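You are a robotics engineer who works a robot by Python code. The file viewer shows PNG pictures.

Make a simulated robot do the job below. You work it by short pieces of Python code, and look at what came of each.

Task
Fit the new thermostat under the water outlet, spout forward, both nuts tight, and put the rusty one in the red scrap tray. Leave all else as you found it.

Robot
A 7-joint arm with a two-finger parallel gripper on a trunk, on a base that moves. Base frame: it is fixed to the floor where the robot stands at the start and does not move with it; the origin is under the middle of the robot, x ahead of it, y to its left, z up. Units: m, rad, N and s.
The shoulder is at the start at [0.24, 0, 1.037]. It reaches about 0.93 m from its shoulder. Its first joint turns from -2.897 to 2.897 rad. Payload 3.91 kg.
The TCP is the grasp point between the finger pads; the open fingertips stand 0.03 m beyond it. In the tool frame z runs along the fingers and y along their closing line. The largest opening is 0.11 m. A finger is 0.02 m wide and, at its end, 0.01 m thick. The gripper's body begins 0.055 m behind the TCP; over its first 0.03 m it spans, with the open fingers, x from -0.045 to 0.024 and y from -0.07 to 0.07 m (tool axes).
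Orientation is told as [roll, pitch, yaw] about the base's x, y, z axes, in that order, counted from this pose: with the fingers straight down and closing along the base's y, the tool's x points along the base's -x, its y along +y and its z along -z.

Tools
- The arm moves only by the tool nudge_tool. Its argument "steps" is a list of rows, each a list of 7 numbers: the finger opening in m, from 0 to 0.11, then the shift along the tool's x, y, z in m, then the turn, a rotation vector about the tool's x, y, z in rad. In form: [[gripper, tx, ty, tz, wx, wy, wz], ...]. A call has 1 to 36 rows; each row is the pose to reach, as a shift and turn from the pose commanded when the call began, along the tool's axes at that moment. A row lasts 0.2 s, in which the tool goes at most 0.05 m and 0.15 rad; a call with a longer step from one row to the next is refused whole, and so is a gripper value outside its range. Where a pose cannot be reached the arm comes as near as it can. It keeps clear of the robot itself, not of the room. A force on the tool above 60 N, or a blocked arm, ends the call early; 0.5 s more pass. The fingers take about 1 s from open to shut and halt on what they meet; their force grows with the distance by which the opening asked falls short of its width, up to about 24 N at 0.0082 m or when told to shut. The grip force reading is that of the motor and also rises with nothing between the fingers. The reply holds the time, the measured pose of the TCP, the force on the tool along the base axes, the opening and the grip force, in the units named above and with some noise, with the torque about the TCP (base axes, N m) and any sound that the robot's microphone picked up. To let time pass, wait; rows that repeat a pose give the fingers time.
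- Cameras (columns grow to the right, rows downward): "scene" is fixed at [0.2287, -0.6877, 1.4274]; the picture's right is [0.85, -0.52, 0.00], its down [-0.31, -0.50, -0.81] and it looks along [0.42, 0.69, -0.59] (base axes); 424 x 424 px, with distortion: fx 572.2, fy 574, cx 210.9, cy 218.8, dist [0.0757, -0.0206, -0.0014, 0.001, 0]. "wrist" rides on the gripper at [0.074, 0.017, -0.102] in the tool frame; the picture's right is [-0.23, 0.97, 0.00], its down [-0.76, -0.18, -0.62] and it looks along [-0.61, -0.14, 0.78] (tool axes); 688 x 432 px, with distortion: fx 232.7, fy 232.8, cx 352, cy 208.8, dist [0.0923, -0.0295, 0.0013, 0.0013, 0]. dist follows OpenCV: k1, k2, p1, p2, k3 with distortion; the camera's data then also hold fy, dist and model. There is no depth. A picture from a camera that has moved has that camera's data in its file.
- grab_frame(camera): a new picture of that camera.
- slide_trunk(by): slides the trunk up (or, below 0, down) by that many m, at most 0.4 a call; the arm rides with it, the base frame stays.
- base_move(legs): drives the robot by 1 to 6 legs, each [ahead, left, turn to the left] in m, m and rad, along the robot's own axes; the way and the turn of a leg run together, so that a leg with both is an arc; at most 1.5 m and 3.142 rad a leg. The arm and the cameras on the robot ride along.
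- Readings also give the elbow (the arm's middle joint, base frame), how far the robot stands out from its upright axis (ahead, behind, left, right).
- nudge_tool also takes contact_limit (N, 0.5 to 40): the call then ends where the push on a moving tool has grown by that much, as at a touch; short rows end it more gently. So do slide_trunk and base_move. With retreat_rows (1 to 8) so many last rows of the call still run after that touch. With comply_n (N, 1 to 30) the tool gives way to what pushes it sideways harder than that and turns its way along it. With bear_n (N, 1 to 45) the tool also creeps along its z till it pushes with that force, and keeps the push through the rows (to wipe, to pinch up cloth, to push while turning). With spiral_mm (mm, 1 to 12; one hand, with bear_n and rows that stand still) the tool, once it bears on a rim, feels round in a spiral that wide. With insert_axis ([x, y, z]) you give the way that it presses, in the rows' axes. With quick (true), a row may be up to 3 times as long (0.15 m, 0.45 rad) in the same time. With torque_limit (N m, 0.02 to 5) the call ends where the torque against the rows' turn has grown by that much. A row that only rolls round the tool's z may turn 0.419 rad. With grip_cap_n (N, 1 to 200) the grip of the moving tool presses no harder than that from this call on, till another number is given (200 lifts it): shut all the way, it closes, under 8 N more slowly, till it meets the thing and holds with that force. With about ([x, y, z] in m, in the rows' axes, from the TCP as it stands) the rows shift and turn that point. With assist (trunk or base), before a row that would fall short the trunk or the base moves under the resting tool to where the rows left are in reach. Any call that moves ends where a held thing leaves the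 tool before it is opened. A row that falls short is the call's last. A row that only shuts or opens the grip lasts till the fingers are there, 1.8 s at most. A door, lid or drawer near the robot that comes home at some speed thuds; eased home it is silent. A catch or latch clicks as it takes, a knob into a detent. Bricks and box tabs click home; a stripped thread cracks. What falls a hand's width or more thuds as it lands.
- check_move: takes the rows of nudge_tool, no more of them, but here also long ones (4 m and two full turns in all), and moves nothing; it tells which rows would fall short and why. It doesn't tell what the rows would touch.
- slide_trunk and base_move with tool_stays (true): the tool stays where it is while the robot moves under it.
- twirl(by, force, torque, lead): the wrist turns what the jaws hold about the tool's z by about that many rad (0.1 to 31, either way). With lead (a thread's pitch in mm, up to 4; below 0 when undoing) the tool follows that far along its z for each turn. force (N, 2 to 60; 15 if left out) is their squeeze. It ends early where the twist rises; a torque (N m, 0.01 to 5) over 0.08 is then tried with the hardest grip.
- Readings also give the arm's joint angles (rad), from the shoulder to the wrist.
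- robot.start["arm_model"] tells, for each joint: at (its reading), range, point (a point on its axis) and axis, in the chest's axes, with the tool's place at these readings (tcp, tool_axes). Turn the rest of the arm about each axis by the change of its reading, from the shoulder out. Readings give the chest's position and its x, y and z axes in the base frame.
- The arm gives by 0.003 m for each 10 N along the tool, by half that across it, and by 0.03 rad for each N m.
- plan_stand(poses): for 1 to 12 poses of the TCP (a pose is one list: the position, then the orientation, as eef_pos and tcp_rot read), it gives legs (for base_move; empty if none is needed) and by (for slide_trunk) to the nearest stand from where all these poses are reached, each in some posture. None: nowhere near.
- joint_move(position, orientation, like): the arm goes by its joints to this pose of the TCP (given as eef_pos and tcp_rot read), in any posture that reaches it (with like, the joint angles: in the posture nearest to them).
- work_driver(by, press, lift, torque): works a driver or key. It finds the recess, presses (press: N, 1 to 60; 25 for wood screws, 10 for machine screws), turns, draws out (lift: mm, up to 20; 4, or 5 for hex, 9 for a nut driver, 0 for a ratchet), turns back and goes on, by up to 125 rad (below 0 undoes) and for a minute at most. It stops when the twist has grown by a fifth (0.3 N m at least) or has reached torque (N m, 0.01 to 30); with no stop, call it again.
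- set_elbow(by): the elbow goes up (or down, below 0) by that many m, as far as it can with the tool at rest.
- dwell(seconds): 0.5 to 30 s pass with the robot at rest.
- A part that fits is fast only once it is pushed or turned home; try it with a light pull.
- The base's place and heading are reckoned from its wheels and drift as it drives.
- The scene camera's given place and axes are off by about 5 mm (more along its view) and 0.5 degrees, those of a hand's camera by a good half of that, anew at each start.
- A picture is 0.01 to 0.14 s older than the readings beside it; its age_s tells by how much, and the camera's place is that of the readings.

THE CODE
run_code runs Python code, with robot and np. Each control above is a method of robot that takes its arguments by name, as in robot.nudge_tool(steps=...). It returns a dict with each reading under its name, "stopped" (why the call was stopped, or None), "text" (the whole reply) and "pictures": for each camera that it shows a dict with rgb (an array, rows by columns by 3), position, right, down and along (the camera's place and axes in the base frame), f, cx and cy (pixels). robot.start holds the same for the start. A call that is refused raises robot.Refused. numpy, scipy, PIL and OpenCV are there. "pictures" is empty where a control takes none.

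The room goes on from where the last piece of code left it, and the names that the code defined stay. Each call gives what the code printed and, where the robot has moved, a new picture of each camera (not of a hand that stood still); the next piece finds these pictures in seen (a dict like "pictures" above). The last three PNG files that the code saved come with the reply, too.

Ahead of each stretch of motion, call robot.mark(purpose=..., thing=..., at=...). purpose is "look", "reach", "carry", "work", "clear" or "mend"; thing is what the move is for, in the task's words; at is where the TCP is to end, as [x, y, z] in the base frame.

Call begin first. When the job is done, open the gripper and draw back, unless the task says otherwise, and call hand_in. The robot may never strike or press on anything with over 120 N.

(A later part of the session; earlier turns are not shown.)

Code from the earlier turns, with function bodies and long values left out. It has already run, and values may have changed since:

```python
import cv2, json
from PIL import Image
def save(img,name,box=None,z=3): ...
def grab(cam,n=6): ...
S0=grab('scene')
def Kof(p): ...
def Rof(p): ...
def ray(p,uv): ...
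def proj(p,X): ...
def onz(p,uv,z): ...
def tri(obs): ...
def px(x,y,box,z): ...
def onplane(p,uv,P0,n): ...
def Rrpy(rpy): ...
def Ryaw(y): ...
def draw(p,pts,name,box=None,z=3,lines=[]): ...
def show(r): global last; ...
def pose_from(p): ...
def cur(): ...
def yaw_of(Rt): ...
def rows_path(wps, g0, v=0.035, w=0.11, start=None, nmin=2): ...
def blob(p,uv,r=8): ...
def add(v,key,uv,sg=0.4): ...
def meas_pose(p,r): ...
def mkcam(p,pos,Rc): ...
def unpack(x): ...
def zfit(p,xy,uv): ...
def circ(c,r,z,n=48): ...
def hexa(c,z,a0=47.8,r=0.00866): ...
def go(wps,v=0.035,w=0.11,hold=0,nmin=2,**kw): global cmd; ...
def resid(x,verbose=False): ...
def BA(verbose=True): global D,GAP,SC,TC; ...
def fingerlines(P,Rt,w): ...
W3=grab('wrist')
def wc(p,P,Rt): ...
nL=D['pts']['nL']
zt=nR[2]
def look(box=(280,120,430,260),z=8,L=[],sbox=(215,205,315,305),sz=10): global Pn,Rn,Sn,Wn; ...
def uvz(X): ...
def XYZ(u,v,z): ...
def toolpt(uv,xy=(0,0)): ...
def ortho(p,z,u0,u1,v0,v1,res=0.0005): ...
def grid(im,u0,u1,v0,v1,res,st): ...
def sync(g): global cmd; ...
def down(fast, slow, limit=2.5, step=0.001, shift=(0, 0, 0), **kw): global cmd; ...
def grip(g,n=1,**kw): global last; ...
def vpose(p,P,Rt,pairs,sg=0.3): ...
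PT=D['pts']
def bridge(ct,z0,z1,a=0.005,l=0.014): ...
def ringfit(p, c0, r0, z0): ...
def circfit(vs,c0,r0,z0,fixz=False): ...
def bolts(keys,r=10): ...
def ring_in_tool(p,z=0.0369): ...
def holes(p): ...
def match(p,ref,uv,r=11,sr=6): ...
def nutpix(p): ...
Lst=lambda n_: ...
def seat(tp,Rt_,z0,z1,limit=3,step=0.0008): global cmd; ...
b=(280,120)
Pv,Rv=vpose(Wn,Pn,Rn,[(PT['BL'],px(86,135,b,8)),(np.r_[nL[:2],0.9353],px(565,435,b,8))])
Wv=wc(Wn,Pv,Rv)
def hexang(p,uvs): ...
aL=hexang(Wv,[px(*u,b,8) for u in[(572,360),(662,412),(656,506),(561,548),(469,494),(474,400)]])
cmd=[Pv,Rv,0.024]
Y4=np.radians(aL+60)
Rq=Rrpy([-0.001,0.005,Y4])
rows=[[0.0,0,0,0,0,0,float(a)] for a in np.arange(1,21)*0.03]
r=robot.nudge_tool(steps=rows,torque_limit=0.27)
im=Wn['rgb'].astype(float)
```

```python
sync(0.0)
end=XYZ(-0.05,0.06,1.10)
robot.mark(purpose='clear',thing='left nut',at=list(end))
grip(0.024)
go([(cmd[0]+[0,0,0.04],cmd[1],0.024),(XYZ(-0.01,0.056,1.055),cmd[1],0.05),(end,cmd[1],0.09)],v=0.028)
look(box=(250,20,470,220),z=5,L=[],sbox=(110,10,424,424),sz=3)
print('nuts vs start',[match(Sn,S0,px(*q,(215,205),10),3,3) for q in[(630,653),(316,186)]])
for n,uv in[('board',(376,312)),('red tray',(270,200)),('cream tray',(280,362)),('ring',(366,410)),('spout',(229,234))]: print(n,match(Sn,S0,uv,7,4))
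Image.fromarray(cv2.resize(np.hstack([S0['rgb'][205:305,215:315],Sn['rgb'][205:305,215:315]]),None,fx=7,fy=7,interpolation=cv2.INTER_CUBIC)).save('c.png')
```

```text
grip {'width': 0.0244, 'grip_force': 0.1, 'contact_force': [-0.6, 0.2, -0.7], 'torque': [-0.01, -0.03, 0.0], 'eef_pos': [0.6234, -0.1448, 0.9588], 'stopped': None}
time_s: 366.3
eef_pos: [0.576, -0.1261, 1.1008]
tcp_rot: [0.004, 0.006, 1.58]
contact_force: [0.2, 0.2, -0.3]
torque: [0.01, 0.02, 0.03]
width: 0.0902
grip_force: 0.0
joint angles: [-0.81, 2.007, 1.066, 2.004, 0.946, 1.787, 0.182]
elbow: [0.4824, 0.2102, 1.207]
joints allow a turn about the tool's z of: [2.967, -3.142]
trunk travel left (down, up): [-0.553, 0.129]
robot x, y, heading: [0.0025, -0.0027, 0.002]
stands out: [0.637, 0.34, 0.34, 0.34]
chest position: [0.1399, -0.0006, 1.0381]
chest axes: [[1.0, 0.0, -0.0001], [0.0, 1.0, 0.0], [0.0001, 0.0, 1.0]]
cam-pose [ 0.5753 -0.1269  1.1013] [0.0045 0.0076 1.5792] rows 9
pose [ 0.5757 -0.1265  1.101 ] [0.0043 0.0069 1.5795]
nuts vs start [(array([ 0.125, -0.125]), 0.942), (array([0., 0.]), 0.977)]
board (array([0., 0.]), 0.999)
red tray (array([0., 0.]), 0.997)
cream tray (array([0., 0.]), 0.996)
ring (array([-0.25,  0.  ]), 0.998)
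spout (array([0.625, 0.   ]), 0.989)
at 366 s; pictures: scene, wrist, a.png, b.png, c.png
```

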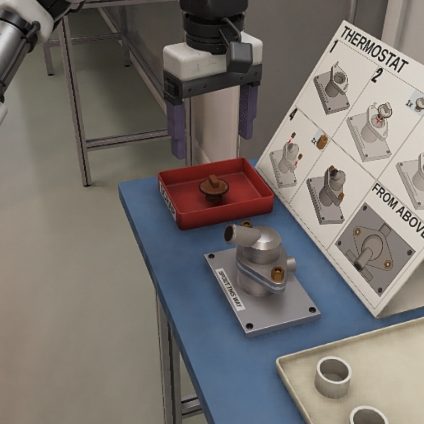

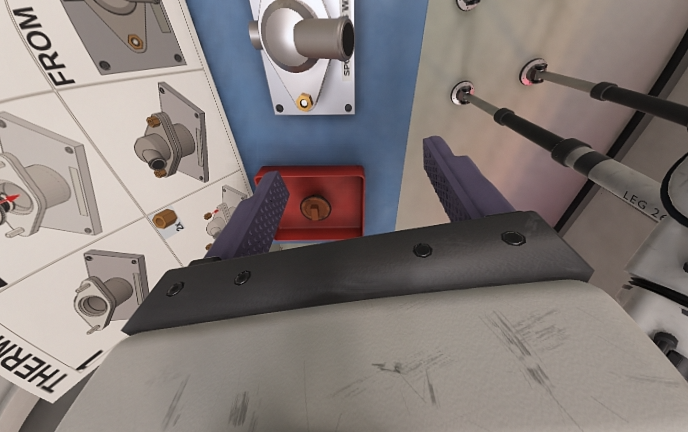

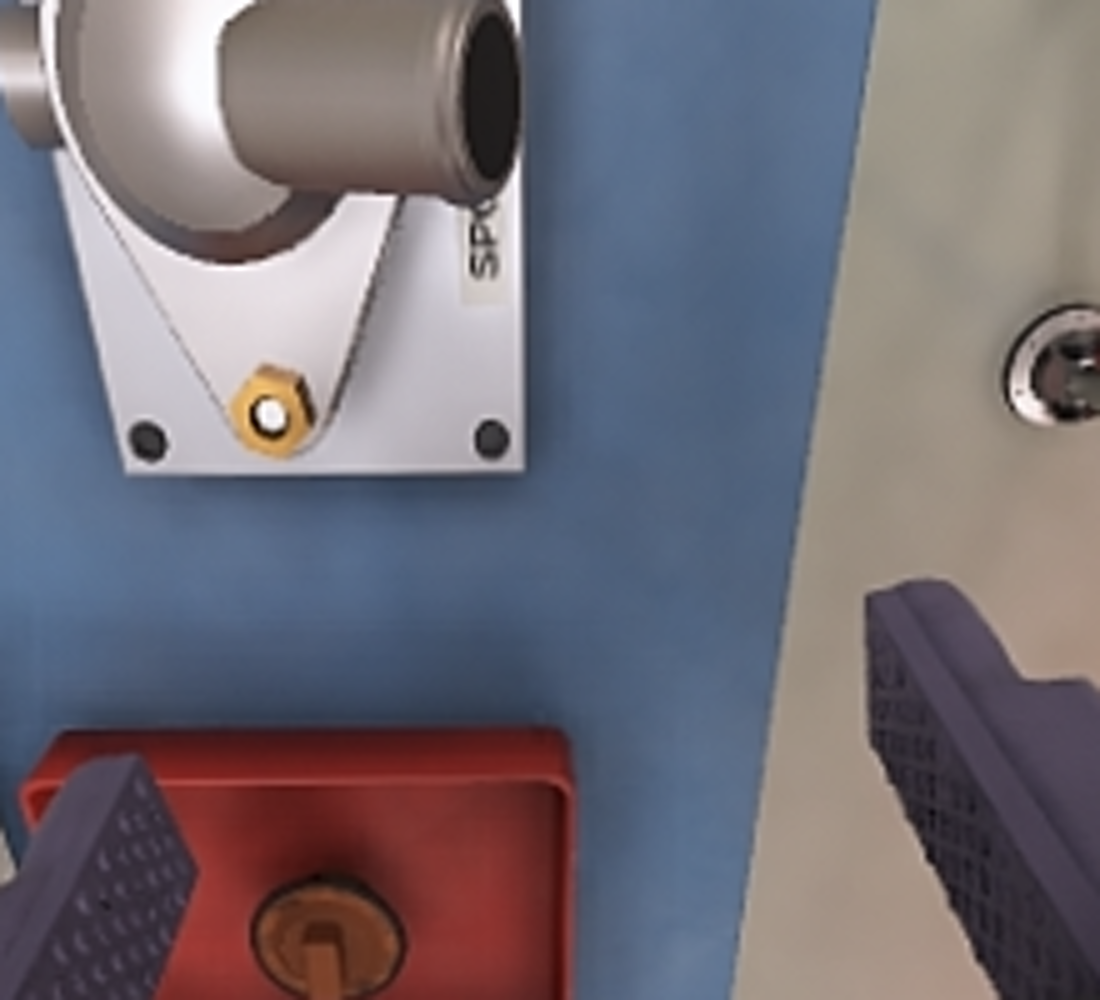

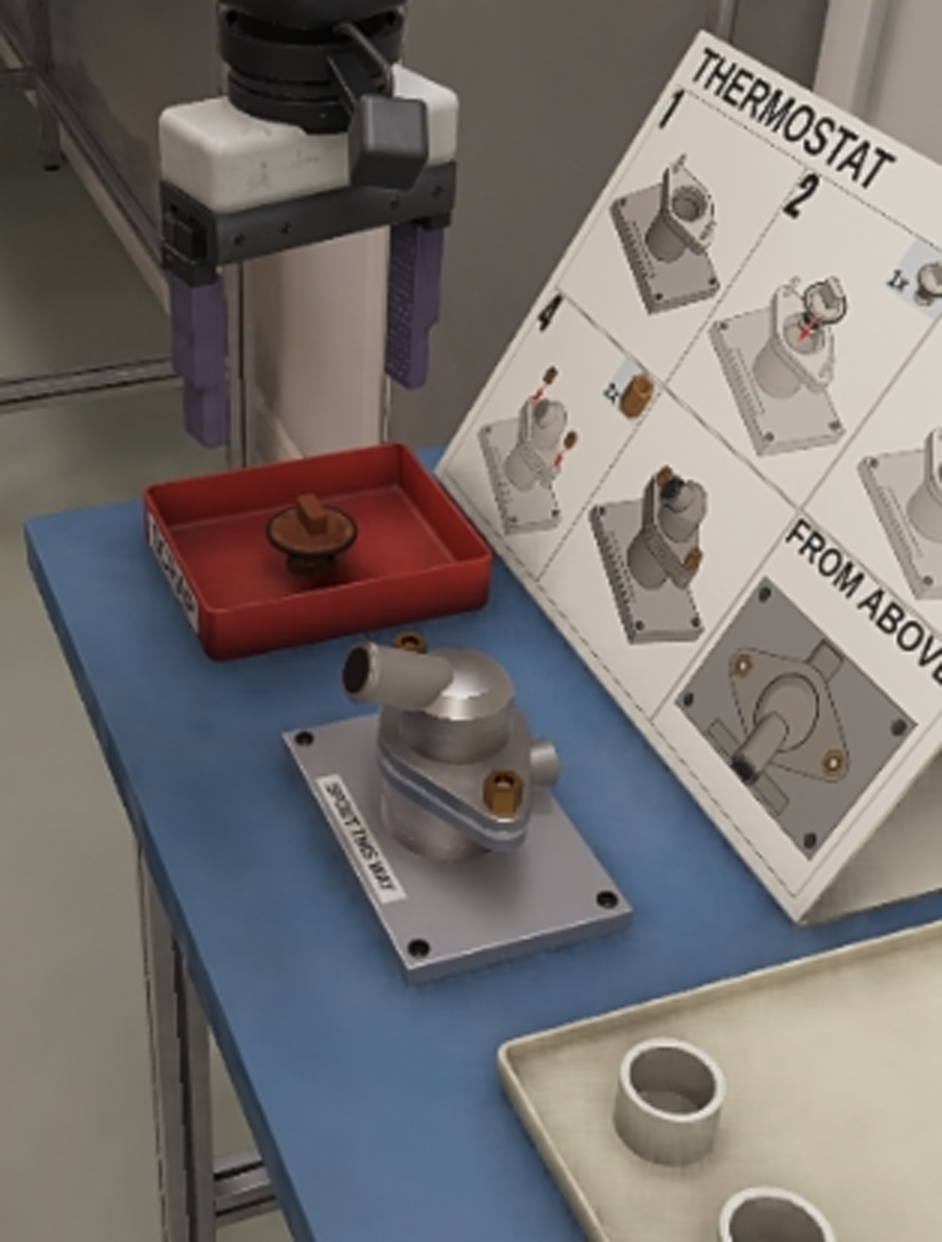

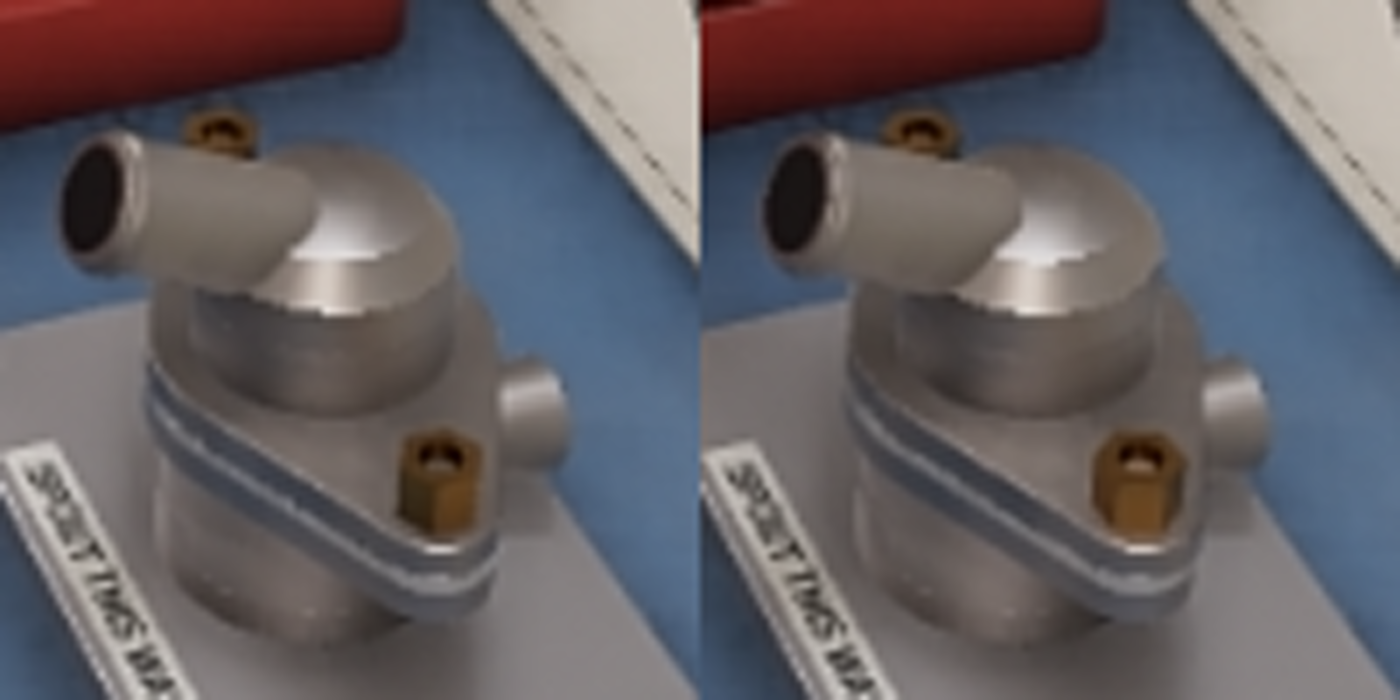

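Request:
hand_in()

```text
Handed in.
```

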